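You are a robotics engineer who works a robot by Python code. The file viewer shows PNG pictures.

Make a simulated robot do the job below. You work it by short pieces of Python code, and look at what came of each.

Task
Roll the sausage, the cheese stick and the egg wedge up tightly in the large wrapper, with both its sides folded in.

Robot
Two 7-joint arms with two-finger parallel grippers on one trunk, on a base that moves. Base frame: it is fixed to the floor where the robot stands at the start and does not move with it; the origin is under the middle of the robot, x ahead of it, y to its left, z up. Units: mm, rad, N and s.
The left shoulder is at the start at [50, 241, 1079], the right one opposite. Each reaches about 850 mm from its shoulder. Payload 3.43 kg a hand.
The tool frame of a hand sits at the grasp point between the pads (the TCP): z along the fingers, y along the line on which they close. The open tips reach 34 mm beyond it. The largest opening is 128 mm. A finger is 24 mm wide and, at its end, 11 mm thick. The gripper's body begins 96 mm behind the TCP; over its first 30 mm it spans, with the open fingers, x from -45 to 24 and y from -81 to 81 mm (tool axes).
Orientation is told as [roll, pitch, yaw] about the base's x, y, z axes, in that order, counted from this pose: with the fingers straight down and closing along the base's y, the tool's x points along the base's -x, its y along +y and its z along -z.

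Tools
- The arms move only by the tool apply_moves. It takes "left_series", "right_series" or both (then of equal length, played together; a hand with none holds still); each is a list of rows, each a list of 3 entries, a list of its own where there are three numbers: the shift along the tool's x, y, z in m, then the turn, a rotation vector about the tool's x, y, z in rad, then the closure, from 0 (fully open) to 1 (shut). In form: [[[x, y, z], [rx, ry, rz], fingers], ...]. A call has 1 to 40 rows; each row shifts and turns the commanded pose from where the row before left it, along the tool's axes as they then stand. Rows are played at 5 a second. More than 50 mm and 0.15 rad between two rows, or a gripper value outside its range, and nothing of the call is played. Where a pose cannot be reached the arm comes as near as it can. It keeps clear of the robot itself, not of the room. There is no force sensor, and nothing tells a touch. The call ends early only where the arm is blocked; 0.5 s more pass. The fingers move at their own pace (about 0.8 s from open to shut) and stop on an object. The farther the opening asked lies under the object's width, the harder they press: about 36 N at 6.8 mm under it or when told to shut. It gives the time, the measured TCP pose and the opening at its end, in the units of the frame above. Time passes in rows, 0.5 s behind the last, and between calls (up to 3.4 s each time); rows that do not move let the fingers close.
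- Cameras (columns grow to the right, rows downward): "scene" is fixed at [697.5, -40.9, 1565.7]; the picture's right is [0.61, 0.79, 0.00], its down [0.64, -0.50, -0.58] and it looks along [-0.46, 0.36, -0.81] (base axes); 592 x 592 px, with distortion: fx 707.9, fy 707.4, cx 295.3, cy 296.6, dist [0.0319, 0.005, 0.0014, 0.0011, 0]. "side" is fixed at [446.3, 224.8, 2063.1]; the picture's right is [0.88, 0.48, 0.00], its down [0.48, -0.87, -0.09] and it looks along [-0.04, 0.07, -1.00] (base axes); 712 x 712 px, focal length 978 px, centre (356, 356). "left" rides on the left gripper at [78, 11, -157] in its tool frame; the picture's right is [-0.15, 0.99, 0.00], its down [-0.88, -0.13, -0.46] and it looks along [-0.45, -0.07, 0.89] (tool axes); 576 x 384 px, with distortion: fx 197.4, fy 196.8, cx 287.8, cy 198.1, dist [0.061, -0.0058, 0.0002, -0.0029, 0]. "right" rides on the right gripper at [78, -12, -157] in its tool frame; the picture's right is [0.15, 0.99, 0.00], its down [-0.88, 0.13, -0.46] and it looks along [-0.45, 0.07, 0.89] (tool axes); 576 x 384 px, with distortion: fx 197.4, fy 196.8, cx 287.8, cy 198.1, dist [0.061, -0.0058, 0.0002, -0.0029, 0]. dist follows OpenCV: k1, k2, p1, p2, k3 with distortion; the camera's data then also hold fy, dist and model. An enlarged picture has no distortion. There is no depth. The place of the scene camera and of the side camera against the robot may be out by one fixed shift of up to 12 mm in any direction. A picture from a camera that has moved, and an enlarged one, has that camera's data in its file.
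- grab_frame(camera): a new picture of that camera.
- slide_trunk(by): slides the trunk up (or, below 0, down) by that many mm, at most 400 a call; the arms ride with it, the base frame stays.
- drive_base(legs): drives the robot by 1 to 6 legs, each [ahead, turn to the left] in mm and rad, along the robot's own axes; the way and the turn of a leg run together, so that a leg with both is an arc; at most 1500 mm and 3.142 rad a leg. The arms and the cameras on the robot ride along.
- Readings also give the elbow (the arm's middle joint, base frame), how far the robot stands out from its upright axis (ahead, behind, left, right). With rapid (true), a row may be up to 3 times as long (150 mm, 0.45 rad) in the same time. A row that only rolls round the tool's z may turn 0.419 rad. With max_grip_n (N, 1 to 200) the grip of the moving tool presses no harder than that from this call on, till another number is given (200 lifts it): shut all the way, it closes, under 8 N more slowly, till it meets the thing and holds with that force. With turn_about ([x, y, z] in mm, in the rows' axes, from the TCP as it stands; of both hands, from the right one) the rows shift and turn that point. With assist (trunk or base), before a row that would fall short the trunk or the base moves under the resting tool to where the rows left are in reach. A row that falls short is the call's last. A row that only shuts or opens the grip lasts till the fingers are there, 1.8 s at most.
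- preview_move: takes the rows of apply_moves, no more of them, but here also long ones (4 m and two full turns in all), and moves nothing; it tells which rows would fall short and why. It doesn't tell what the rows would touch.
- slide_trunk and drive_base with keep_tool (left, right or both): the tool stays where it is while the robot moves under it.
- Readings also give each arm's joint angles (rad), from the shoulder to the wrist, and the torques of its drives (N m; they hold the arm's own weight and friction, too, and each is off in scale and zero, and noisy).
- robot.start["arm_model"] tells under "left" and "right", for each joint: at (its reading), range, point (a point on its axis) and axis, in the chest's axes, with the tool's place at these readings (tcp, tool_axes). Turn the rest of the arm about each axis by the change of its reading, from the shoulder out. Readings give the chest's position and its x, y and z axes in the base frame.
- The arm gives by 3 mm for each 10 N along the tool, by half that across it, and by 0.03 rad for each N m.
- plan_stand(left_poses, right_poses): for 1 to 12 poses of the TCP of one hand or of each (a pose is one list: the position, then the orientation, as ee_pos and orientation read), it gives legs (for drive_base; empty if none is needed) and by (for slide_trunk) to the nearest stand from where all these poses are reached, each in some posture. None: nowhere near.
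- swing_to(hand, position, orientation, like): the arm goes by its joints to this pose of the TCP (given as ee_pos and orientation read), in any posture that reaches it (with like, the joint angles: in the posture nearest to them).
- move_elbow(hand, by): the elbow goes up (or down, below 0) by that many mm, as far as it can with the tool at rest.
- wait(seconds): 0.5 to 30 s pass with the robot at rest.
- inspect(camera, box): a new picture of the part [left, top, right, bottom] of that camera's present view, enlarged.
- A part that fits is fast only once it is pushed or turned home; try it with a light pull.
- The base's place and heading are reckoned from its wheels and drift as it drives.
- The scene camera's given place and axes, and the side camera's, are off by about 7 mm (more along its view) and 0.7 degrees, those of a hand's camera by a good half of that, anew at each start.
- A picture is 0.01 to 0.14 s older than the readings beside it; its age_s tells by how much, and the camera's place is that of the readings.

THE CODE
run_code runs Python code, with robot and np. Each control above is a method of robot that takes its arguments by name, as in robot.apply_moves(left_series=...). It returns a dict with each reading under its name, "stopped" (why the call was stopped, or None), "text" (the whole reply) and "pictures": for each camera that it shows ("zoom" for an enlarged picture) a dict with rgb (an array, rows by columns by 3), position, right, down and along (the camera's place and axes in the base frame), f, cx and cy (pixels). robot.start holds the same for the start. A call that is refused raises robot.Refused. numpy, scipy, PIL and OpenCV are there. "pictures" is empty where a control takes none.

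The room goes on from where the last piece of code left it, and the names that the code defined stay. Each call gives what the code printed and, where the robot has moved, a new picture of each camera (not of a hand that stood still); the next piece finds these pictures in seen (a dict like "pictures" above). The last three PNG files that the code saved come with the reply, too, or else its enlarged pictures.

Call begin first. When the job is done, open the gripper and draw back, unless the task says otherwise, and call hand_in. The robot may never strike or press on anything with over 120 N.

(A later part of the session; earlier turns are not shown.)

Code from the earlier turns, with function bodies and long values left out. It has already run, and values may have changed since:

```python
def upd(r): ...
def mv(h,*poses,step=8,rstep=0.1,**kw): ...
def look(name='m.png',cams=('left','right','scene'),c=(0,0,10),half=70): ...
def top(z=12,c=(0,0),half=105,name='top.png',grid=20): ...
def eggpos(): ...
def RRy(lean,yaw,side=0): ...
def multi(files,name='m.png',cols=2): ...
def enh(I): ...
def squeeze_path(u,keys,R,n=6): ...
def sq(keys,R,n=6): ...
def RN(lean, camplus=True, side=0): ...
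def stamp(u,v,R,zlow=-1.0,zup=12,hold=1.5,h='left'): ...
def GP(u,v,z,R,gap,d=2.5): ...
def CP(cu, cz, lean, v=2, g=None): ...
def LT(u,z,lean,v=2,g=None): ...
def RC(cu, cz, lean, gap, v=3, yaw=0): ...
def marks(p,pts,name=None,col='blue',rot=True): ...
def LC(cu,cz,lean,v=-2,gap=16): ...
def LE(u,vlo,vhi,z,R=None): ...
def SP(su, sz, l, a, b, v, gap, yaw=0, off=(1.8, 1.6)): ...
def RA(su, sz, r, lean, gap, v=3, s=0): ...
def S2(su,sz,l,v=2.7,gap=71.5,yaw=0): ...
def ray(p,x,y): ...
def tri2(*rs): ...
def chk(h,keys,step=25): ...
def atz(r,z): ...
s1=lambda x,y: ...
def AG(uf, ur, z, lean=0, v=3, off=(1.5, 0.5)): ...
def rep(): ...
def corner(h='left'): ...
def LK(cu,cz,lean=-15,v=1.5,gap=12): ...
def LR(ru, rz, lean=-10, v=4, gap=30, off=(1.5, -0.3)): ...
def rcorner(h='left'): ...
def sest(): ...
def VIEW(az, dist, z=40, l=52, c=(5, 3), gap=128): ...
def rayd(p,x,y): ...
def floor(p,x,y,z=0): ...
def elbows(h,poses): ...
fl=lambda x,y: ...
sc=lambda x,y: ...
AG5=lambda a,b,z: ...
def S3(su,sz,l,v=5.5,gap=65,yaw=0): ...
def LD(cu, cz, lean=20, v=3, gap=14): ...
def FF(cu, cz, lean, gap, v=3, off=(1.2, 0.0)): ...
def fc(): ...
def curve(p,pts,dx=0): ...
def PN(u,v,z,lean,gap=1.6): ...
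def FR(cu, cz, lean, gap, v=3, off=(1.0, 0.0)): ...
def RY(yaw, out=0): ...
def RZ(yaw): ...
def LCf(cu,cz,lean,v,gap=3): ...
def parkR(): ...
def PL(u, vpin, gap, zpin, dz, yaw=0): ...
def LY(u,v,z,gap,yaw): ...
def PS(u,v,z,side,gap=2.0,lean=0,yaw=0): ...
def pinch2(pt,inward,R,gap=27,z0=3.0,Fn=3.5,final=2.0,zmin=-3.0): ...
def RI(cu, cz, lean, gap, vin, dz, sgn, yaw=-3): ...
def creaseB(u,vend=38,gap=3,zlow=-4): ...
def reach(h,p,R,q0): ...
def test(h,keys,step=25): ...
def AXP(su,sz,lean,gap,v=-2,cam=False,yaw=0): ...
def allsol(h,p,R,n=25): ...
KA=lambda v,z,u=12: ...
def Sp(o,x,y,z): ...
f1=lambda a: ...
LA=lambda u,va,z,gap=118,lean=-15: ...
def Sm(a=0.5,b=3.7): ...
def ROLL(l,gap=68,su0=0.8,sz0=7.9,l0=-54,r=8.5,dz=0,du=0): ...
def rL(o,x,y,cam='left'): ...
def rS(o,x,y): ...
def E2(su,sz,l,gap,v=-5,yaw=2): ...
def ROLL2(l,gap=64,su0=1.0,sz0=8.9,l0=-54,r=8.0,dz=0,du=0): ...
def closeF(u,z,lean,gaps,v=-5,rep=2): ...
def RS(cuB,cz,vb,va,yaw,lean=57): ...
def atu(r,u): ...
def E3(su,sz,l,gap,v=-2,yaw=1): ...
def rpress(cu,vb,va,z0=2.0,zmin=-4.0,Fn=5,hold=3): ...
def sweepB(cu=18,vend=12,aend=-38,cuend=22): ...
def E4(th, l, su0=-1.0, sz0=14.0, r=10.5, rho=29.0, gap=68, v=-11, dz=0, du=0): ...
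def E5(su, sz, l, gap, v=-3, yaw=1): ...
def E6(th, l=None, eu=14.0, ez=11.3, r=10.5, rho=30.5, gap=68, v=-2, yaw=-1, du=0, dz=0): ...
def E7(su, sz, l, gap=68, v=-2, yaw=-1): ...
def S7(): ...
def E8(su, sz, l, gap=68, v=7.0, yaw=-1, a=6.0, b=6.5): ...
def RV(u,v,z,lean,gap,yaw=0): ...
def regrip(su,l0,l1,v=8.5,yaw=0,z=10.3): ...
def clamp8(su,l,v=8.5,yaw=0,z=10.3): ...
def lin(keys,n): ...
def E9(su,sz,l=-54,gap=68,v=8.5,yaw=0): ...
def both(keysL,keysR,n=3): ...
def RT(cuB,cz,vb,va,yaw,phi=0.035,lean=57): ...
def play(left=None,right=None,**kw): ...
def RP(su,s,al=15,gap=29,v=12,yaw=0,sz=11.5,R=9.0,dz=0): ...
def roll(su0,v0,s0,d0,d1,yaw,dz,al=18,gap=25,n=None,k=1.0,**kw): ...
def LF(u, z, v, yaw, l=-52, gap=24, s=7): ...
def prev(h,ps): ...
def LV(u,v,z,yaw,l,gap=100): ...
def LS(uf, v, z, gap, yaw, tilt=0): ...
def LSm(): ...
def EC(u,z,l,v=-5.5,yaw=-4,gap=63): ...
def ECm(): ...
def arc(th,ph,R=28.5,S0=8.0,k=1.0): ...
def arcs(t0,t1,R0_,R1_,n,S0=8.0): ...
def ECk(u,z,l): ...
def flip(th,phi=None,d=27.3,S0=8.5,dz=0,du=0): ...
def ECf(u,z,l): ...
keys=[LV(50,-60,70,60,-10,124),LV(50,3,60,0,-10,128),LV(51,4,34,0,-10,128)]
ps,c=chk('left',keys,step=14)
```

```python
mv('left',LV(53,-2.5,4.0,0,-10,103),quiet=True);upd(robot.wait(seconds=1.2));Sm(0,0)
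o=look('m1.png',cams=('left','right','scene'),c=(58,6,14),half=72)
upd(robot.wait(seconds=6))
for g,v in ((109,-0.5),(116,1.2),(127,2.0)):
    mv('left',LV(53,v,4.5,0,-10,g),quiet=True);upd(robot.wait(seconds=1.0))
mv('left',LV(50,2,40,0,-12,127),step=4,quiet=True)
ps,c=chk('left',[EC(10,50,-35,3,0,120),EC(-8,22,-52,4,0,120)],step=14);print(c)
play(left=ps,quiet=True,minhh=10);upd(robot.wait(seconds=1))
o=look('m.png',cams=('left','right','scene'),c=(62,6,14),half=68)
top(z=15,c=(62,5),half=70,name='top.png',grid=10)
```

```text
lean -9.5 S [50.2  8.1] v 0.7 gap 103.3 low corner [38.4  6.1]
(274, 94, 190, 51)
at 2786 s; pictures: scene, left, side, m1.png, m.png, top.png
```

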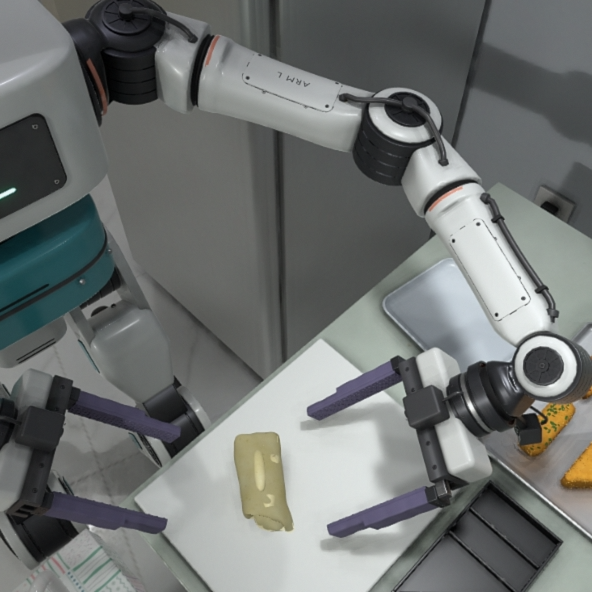

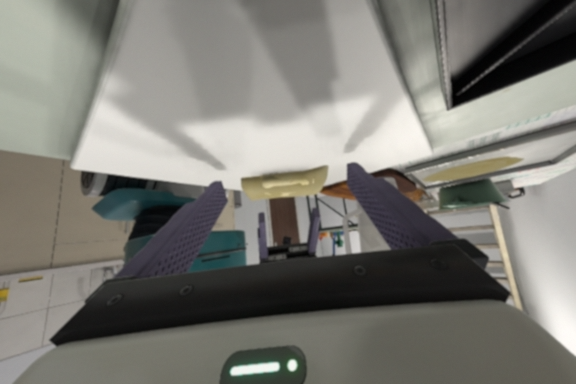

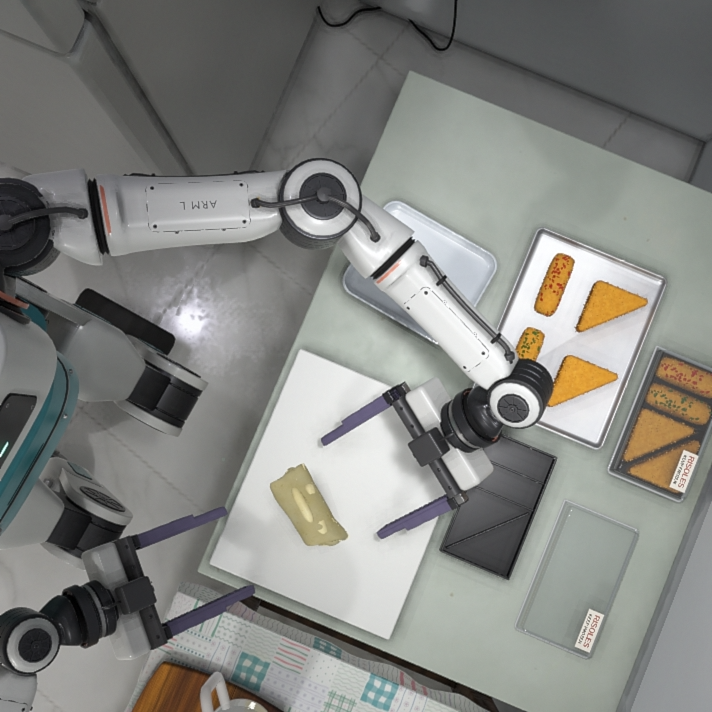

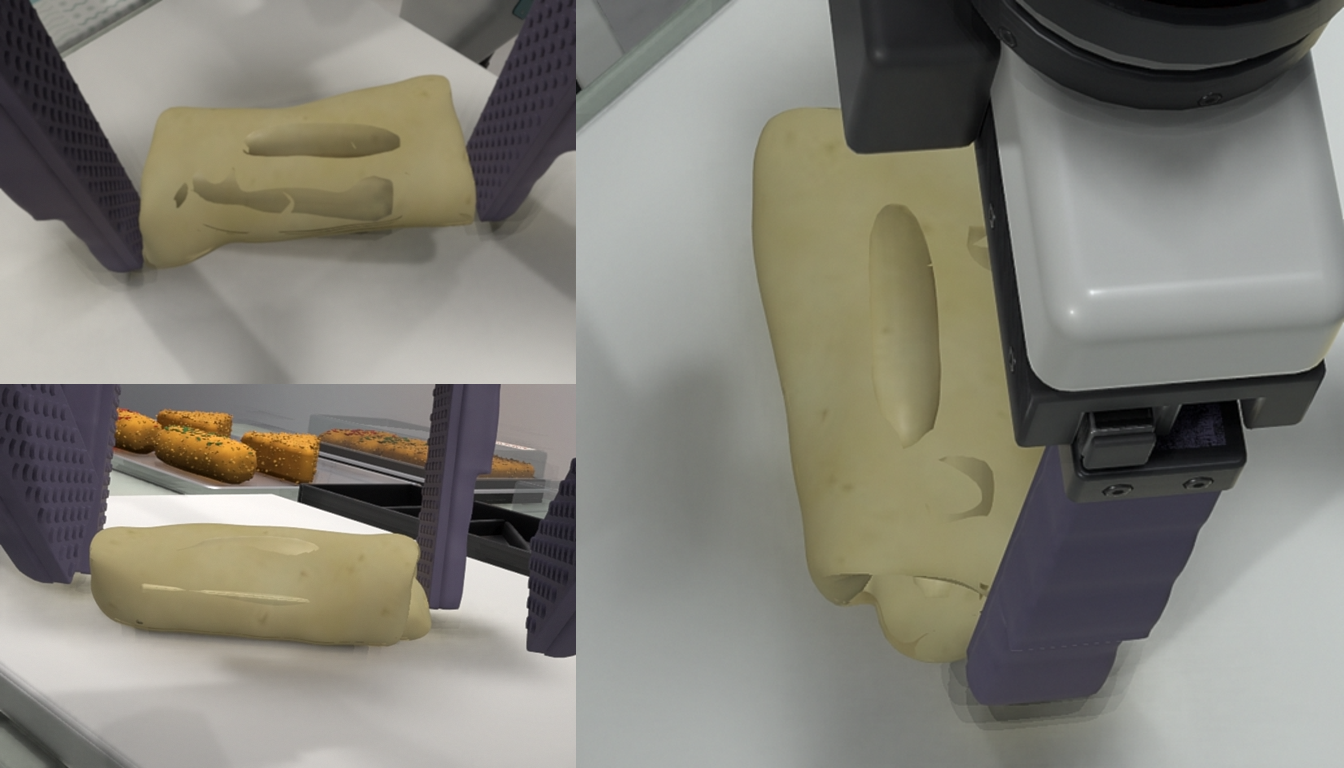

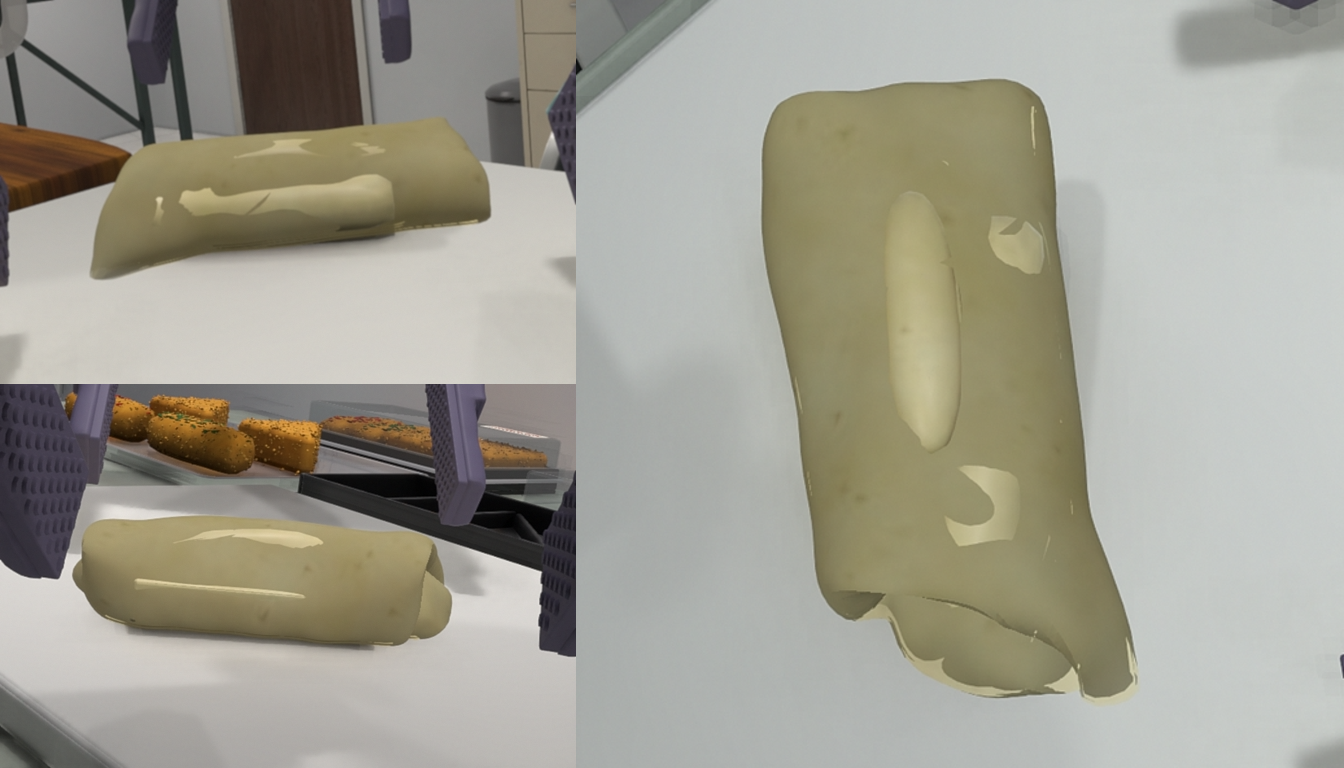

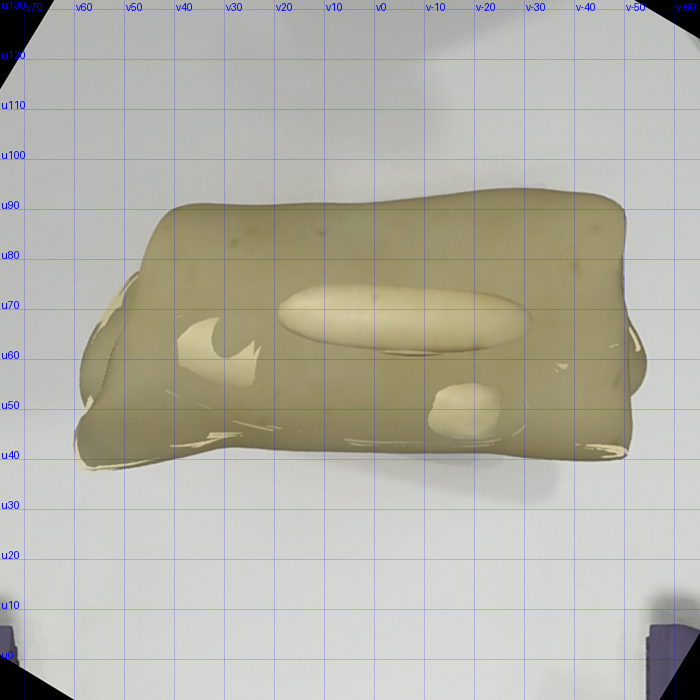

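```python
def SQ(v,z,g,uc=66.5,yaw=0): return LS(uc+g/2+0.8,v-3,z,g,yaw)
keys=[LV(10,10,62,10,-25,100),LV(45,25,62,55,-8,84),SQ(43,50,74,65.5),SQ(43,34,74,65.5)]
ps,c=chk('left',keys,step=14);print(c,prev('left',ps));assert c[1]>10 and c[2]>15
play(left=ps,quiet=True,minhh=10,max_grip_n=4);upd(robot.wait(seconds=0.8));LSm()
mv('left',SQ(43,1.0,74,65.5),step=3,quiet=True);upd(robot.wait(seconds=0.6));LSm()
for g in (62,54,48,43):
    mv('left',SQ(43,1.0,g,67),quiet=True);upd(robot.wait(seconds=1.0))
LSm()
o=look('m.png',cams=('left','right','scene'),c=(64,10,14),half=68)
```

```text
(183, 45, 96, 72) every row is in reach
front pad [104.2  42.4  36.6] rear pad [29.5 42.  37.2] gap 74.7
front pad [103.4  45.4   3.5] rear pad [28.7 45.   4.1] gap 74.7
front pad [88.7 43.1  3.9] rear pad [46.2 42.9  4.3] gap 42.5
at 2806 s; pictures: scene, left, side, m.png
```

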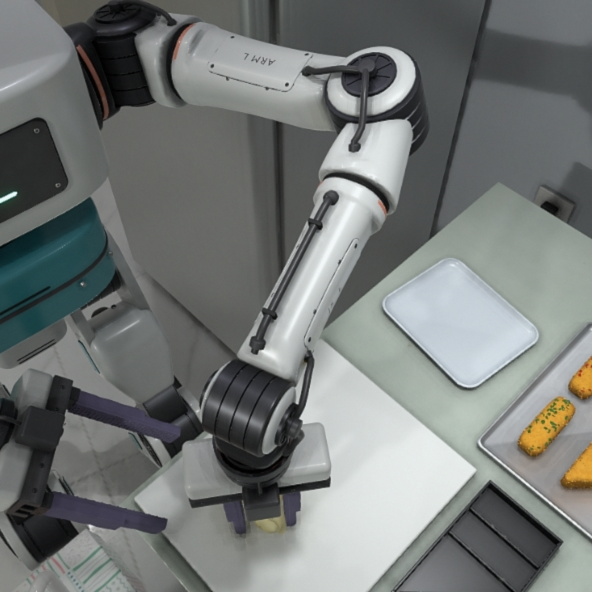

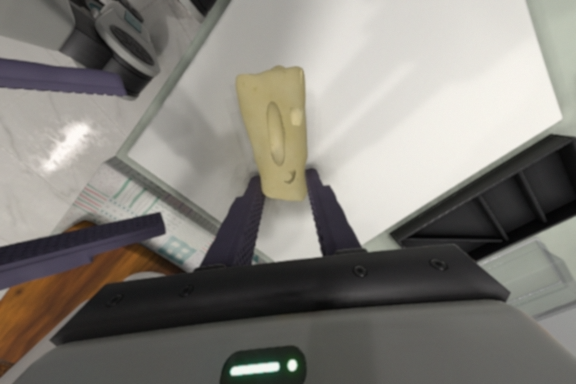

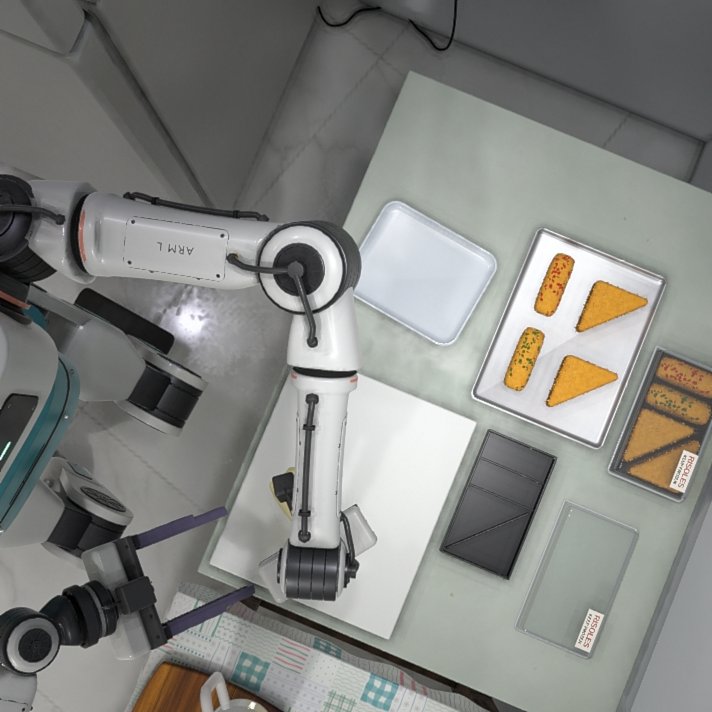

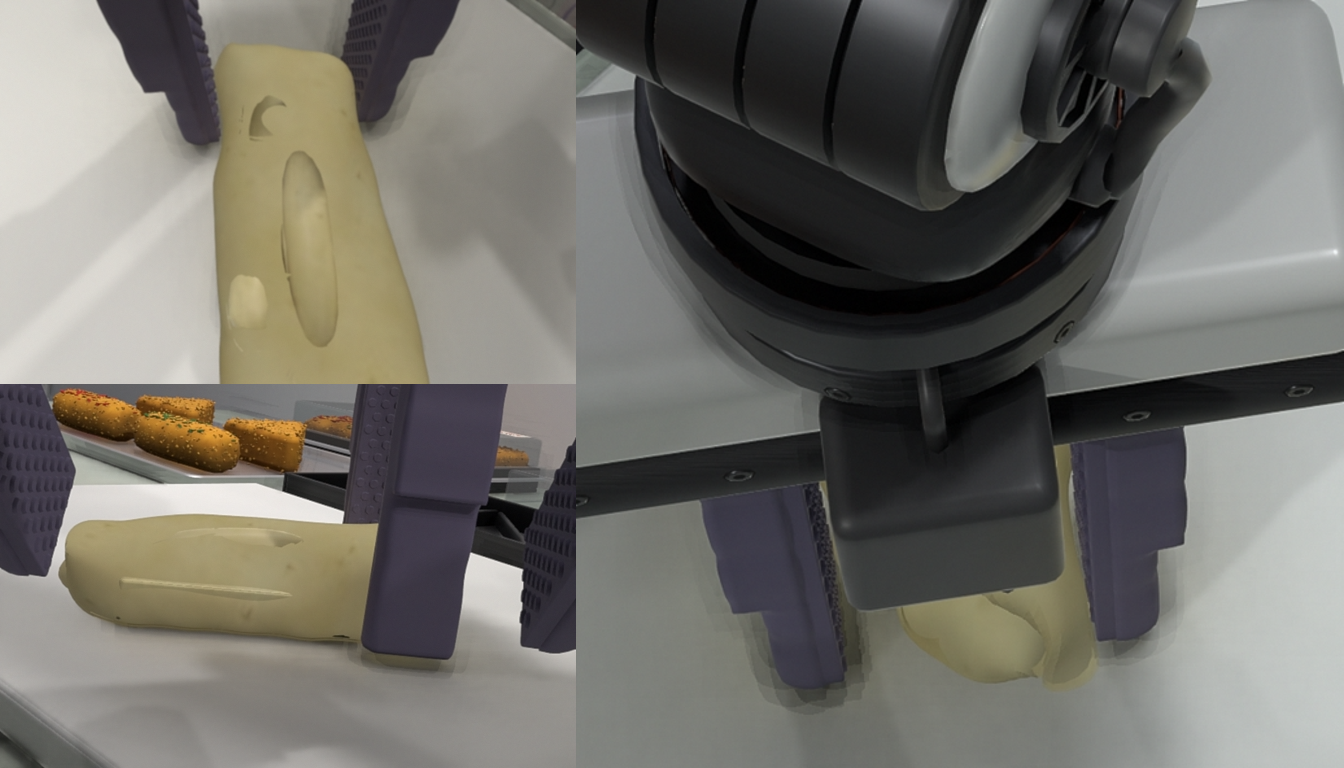

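```python
mv('left',SQ(43,1.0,38,67.5),quiet=True);upd(robot.wait(seconds=4));LSm()
for g in (46,56,70):
    mv('left',SQ(43,1.0,g,67.5),quiet=True);upd(robot.wait(seconds=0.8))
mv('left',SQ(43,6,72,67.5),SQ(-34,6,72,67.5),step=6,quiet=True,minhh=10);upd(robot.wait(seconds=0.6));LSm()
o=look('m1.png',cams=('left','right','scene'),c=(66,5,14),half=68)
mv('left',SQ(-34,1.0,72,67.5),step=2,quiet=True)
for g in (60,53,47,42):
    mv('left',SQ(-34,1.0,g,67.5),quiet=True);upd(robot.wait(seconds=1.0))
LSm()
o=look('m.png',cams=('left','right','scene'),c=(66,5,14),half=68)
```

```text
front pad [87.7 41.8  3.9] rear pad [49.3 41.6  4.3] gap 38.4
front pad [105.  -34.2   7. ] rear pad [ 32.6 -34.7   7.6] gap 72.4
front pad [ 90.4 -32.8   2.1] rear pad [ 49.  -33.1   2.5] gap 41.4
at 2835 s; pictures: scene, left, side, m1.png, m.png
```

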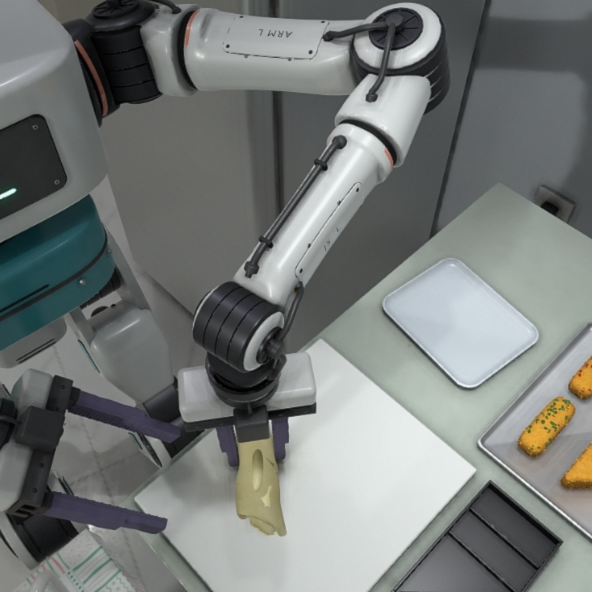

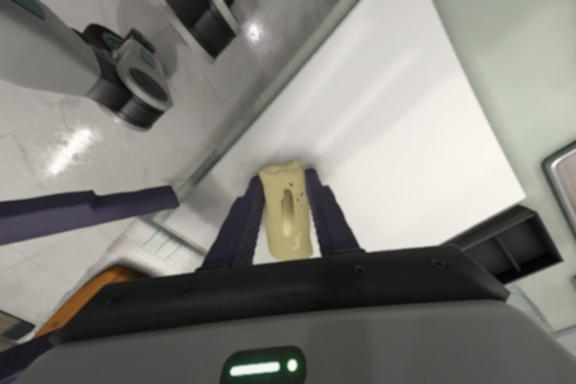

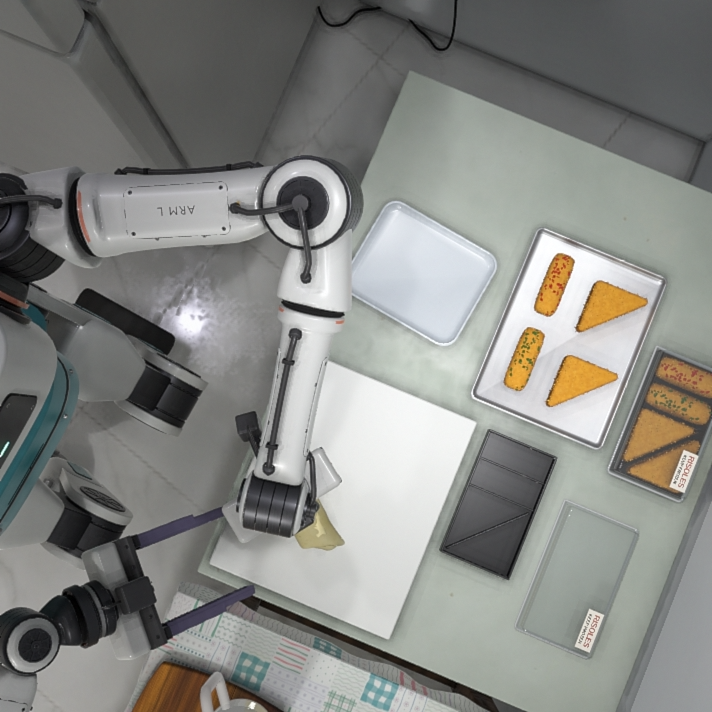

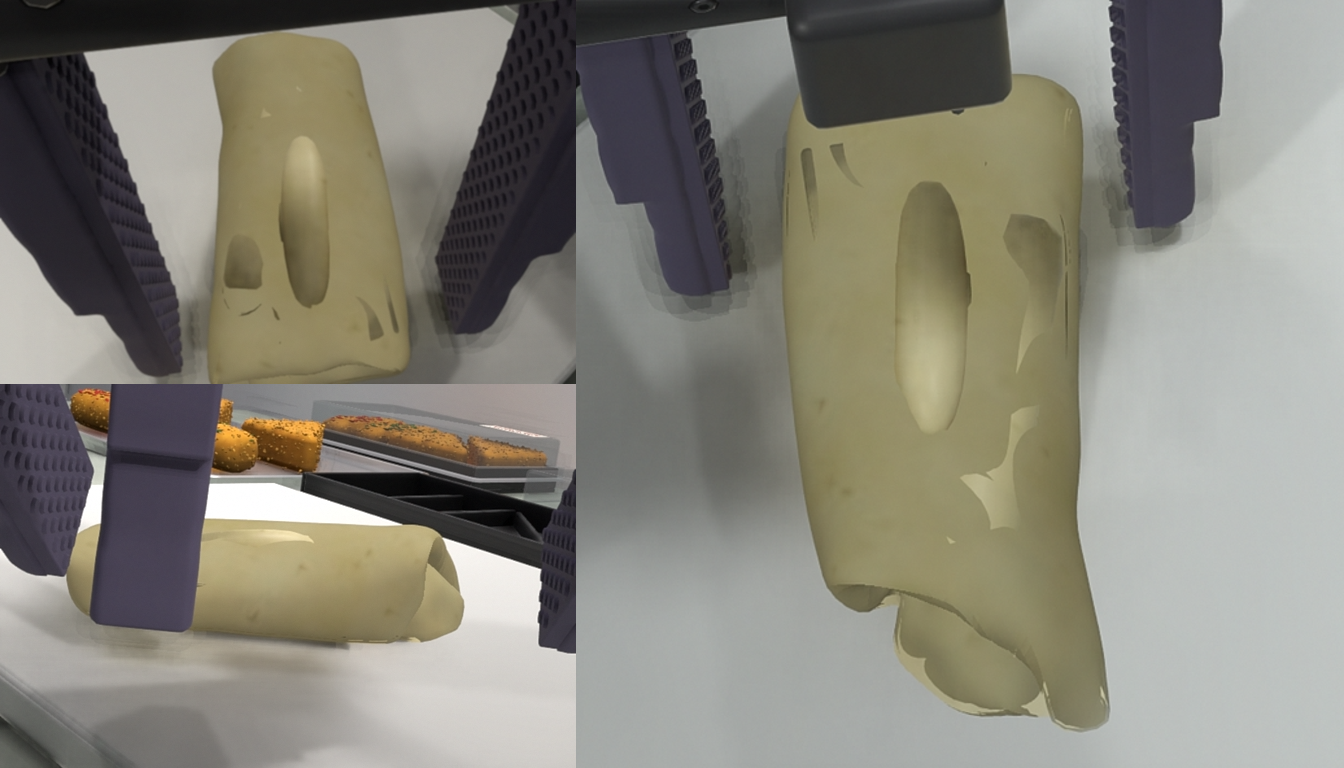

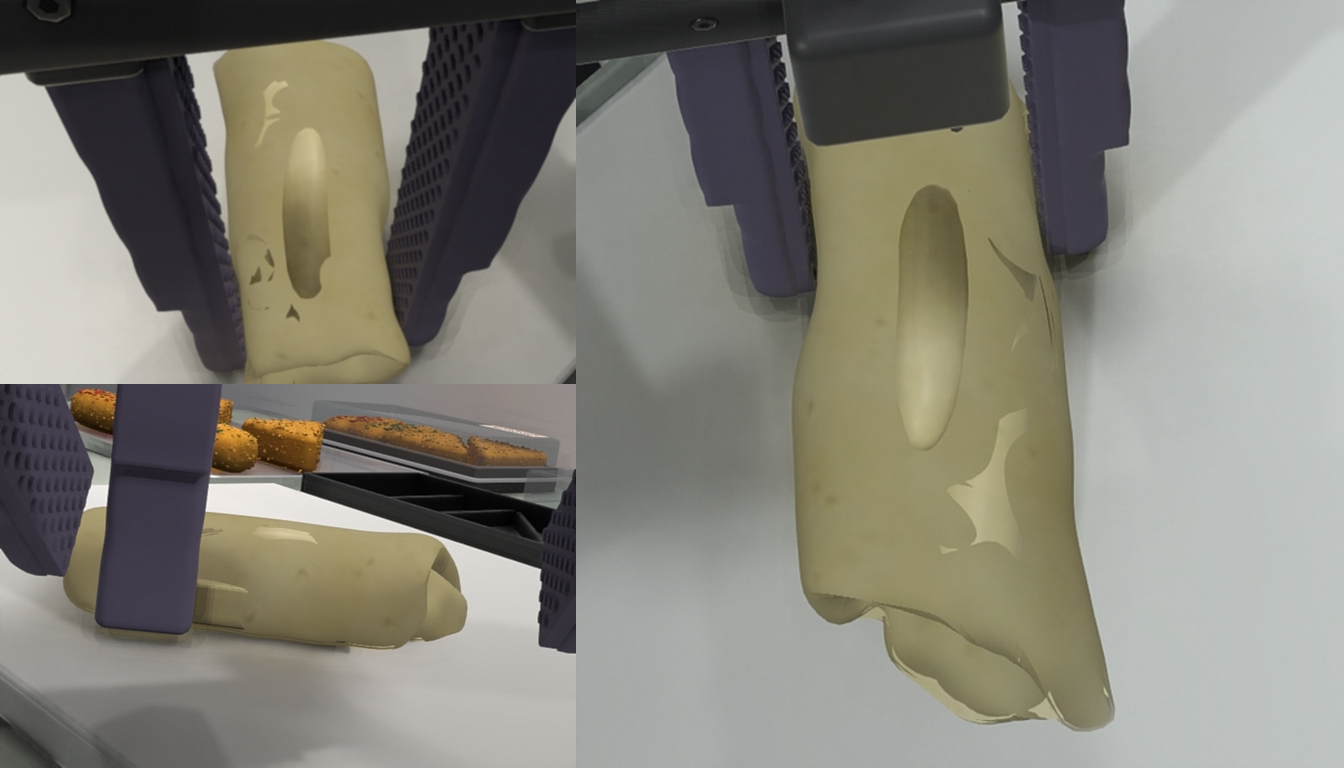

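```python
mv('left',SQ(-34,1.5,38.5,67.5),quiet=True);upd(robot.wait(seconds=4));LSm()
for g in (46,56,68):
    mv('left',SQ(-34,1.5,g,67.5),quiet=True);upd(robot.wait(seconds=0.8))
mv('left',SQ(-34,5,70,67.5),SQ(2,5,70,67.5),SQ(2,1.2,70,67.5),step=5,quiet=True,minhh=10);upd(robot.wait(seconds=0.6));LSm()
for g in (58,51,46,42):
    mv('left',SQ(2,1.2,g,68),quiet=True);upd(robot.wait(seconds=1.0))
LSm()
o=look('m1.png',cams=('left','right','scene'),c=(66,5,14),half=68)
upd(robot.wait(seconds=3))
for g in (48,56,70):
    mv('left',SQ(2,1.2,g,68),quiet=True);upd(robot.wait(seconds=0.8))
mv('left',SQ(2,48,74,68),step=5,quiet=True,minhh=10)
ps,c=chk('left',[LV(40,5,66,50,-12,90),EC(10,55,-35,3,0,120),EC(-8,22,-52,4,0,120)],step=14);print(c)
play(left=ps,quiet=True,minhh=10);upd(robot.wait(seconds=1))
o=look('m.png',cams=('left','right','scene'),c=(66,6,14),half=68)
top(z=15,c=(66,5),half=70,name='top.png',grid=10)
```

```text
front pad [ 89.1 -32.8   2.2] rear pad [ 50.3 -33.1   2.6] gap 38.8
front pad [104.8   2.1   4.2] rear pad [34.1  1.5  4.8] gap 70.7
front pad [90.   2.   2.9] rear pad [47.5  1.6  3.3] gap 42.5
(212, 46, 118, 51)
at 2875 s; pictures: scene, left, side, m1.png, m.png, top.png
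```

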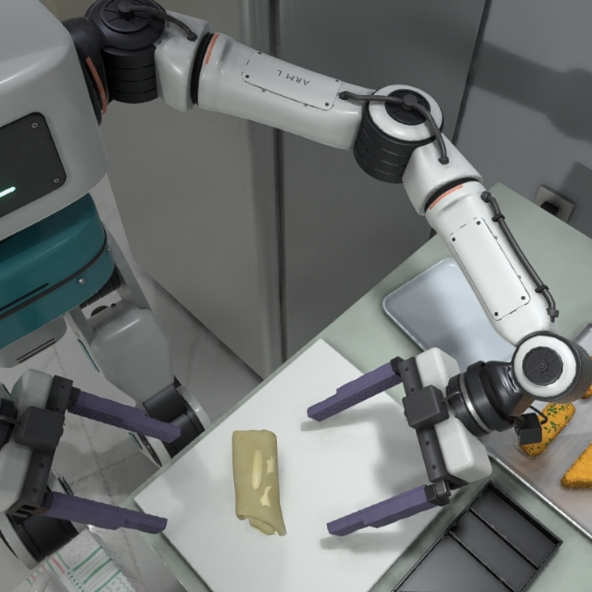

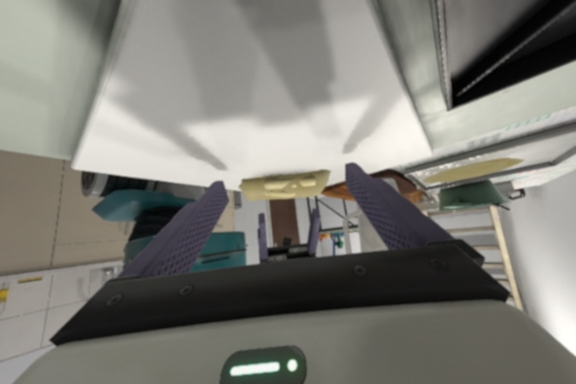

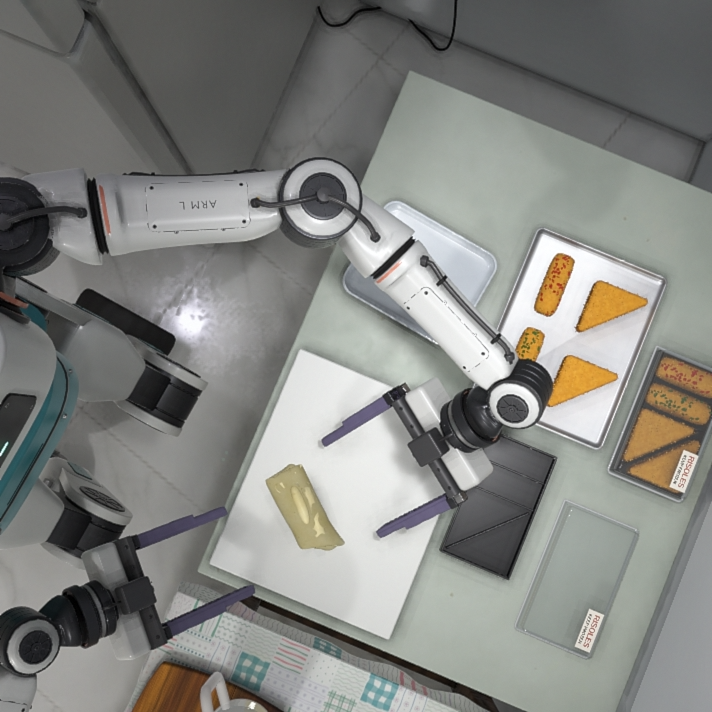

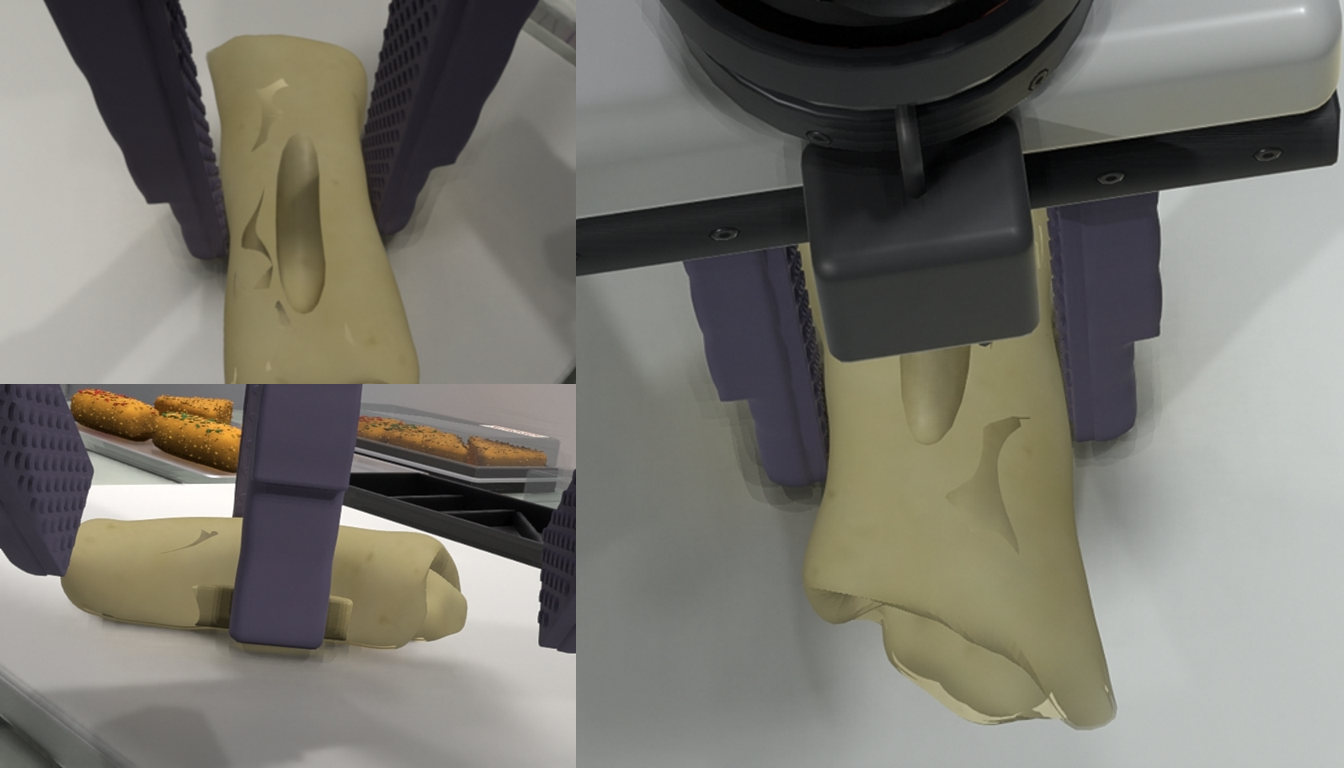

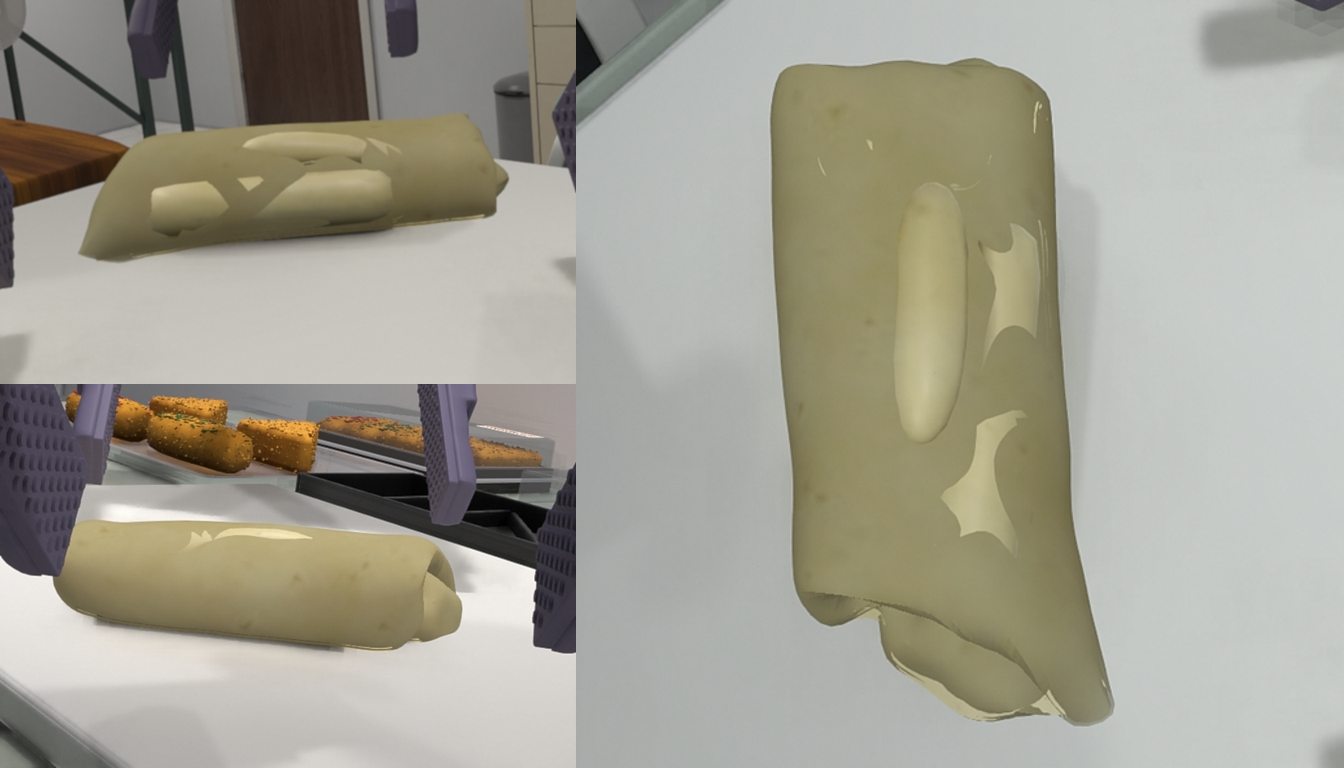

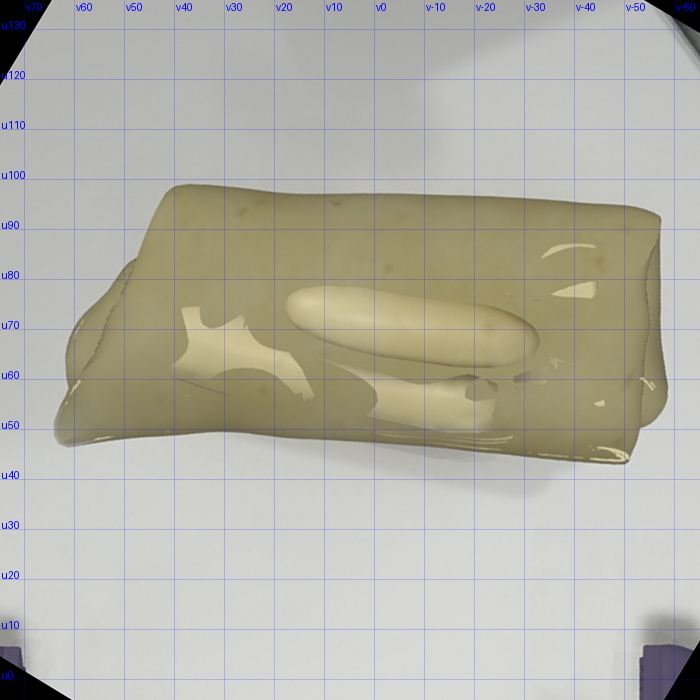

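```python
keys=[EC(15,55,-35,2,-1,126),LV(52,0,58,-3,-10,128),LV(56,-0.7,36,-3,-10,128)]
ps,c=chk('left',keys,step=12);print(c)
play(left=ps,quiet=True,minhh=10,max_grip_n=4);upd(robot.wait(seconds=1));Sm(0,0)
mv('left',LV(56,-0.9,18,-3,-10,128),step=3,quiet=True);upd(robot.wait(seconds=0.5));Sm(0,0)
o=look('m1.png',cams=('left','right','scene'),c=(62,3,14),half=74)
```

```text
(239, 86, 162, 69)
lean -9.5 S [55.7 38.4] v 3.3 gap 127.6 low corner [43.9 36.4]
lean -9.5 S [54.9 19.9] v 0.6 gap 127.6 low corner [43.  17.9]
at 2881 s; pictures: scene, left, side, m1.png
```

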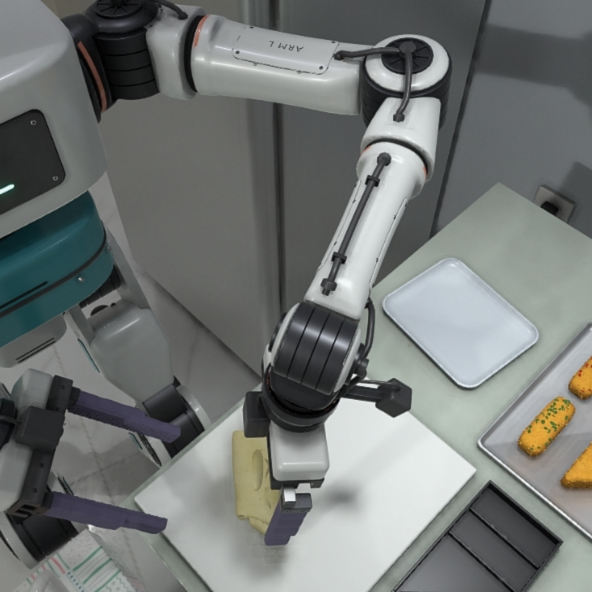

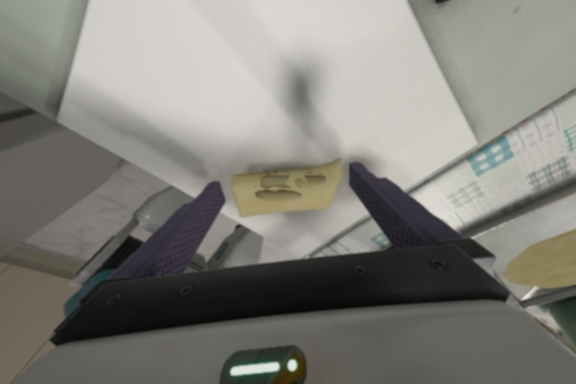

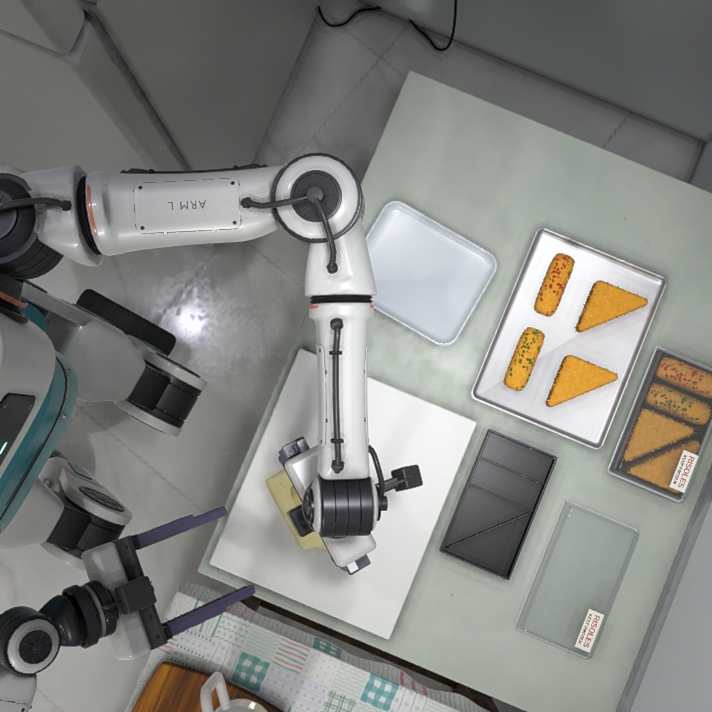

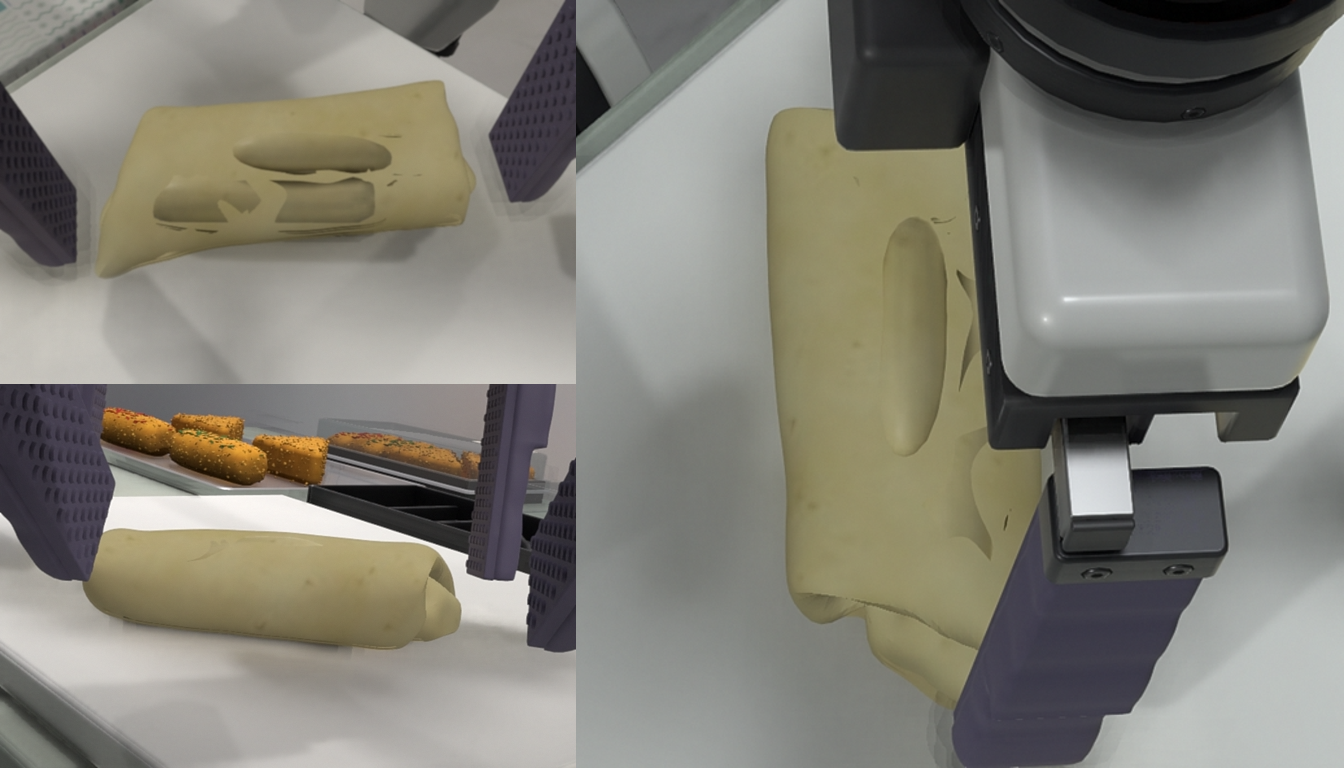

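```python
mv('left',LV(56,0.2,3.5,-3,-10,128),step=2,quiet=True);upd(robot.wait(seconds=0.5));Sm(0,0)
for g,v,u,y in ((120,0,56,-3),(113,-1.5,57,-4),(107,-3,58,-5.5),(101,-4,59,-7)):
    mv('left',LV(u,v,3.0,y,-10,g),quiet=True);upd(robot.wait(seconds=1.0))
Sm(0,0)
o=look('m1.png',cams=('left','right','scene'),c=(64,3,14),half=72)
upd(robot.wait(seconds=8))
for g,v in ((108,-3),(116,-2),(127,-1)):
    mv('left',LV(59,v,3.5,-6,-10,g),quiet=True);upd(robot.wait(seconds=1.0))
mv('left',LV(57,-1,42,-5,-12,127),step=4,quiet=True)
ps,c=chk('left',[EC(10,50,-35,3,0,120),EC(-8,22,-52,4,0,120)],step=14);print(c)
play(left=ps,quiet=True,minhh=10);upd(robot.wait(seconds=1))
o=look('m.png',cams=('left','right','scene'),c=(68,3,14),half=68)
top(z=15,c=(68,3),half=70,name='top.png',grid=10)
```

```text
lean -9.5 S [55.9  3.9] v 3.6 gap 127.6 low corner [44.1  1.9]
lean -9.2 S [59.1  5.2] v -0.1 gap 101.7 low corner [47.2  3.2]
(269, 93, 183, 51)
at 2912 s; pictures: scene, left, side, m1.png, m.png, top.png
```

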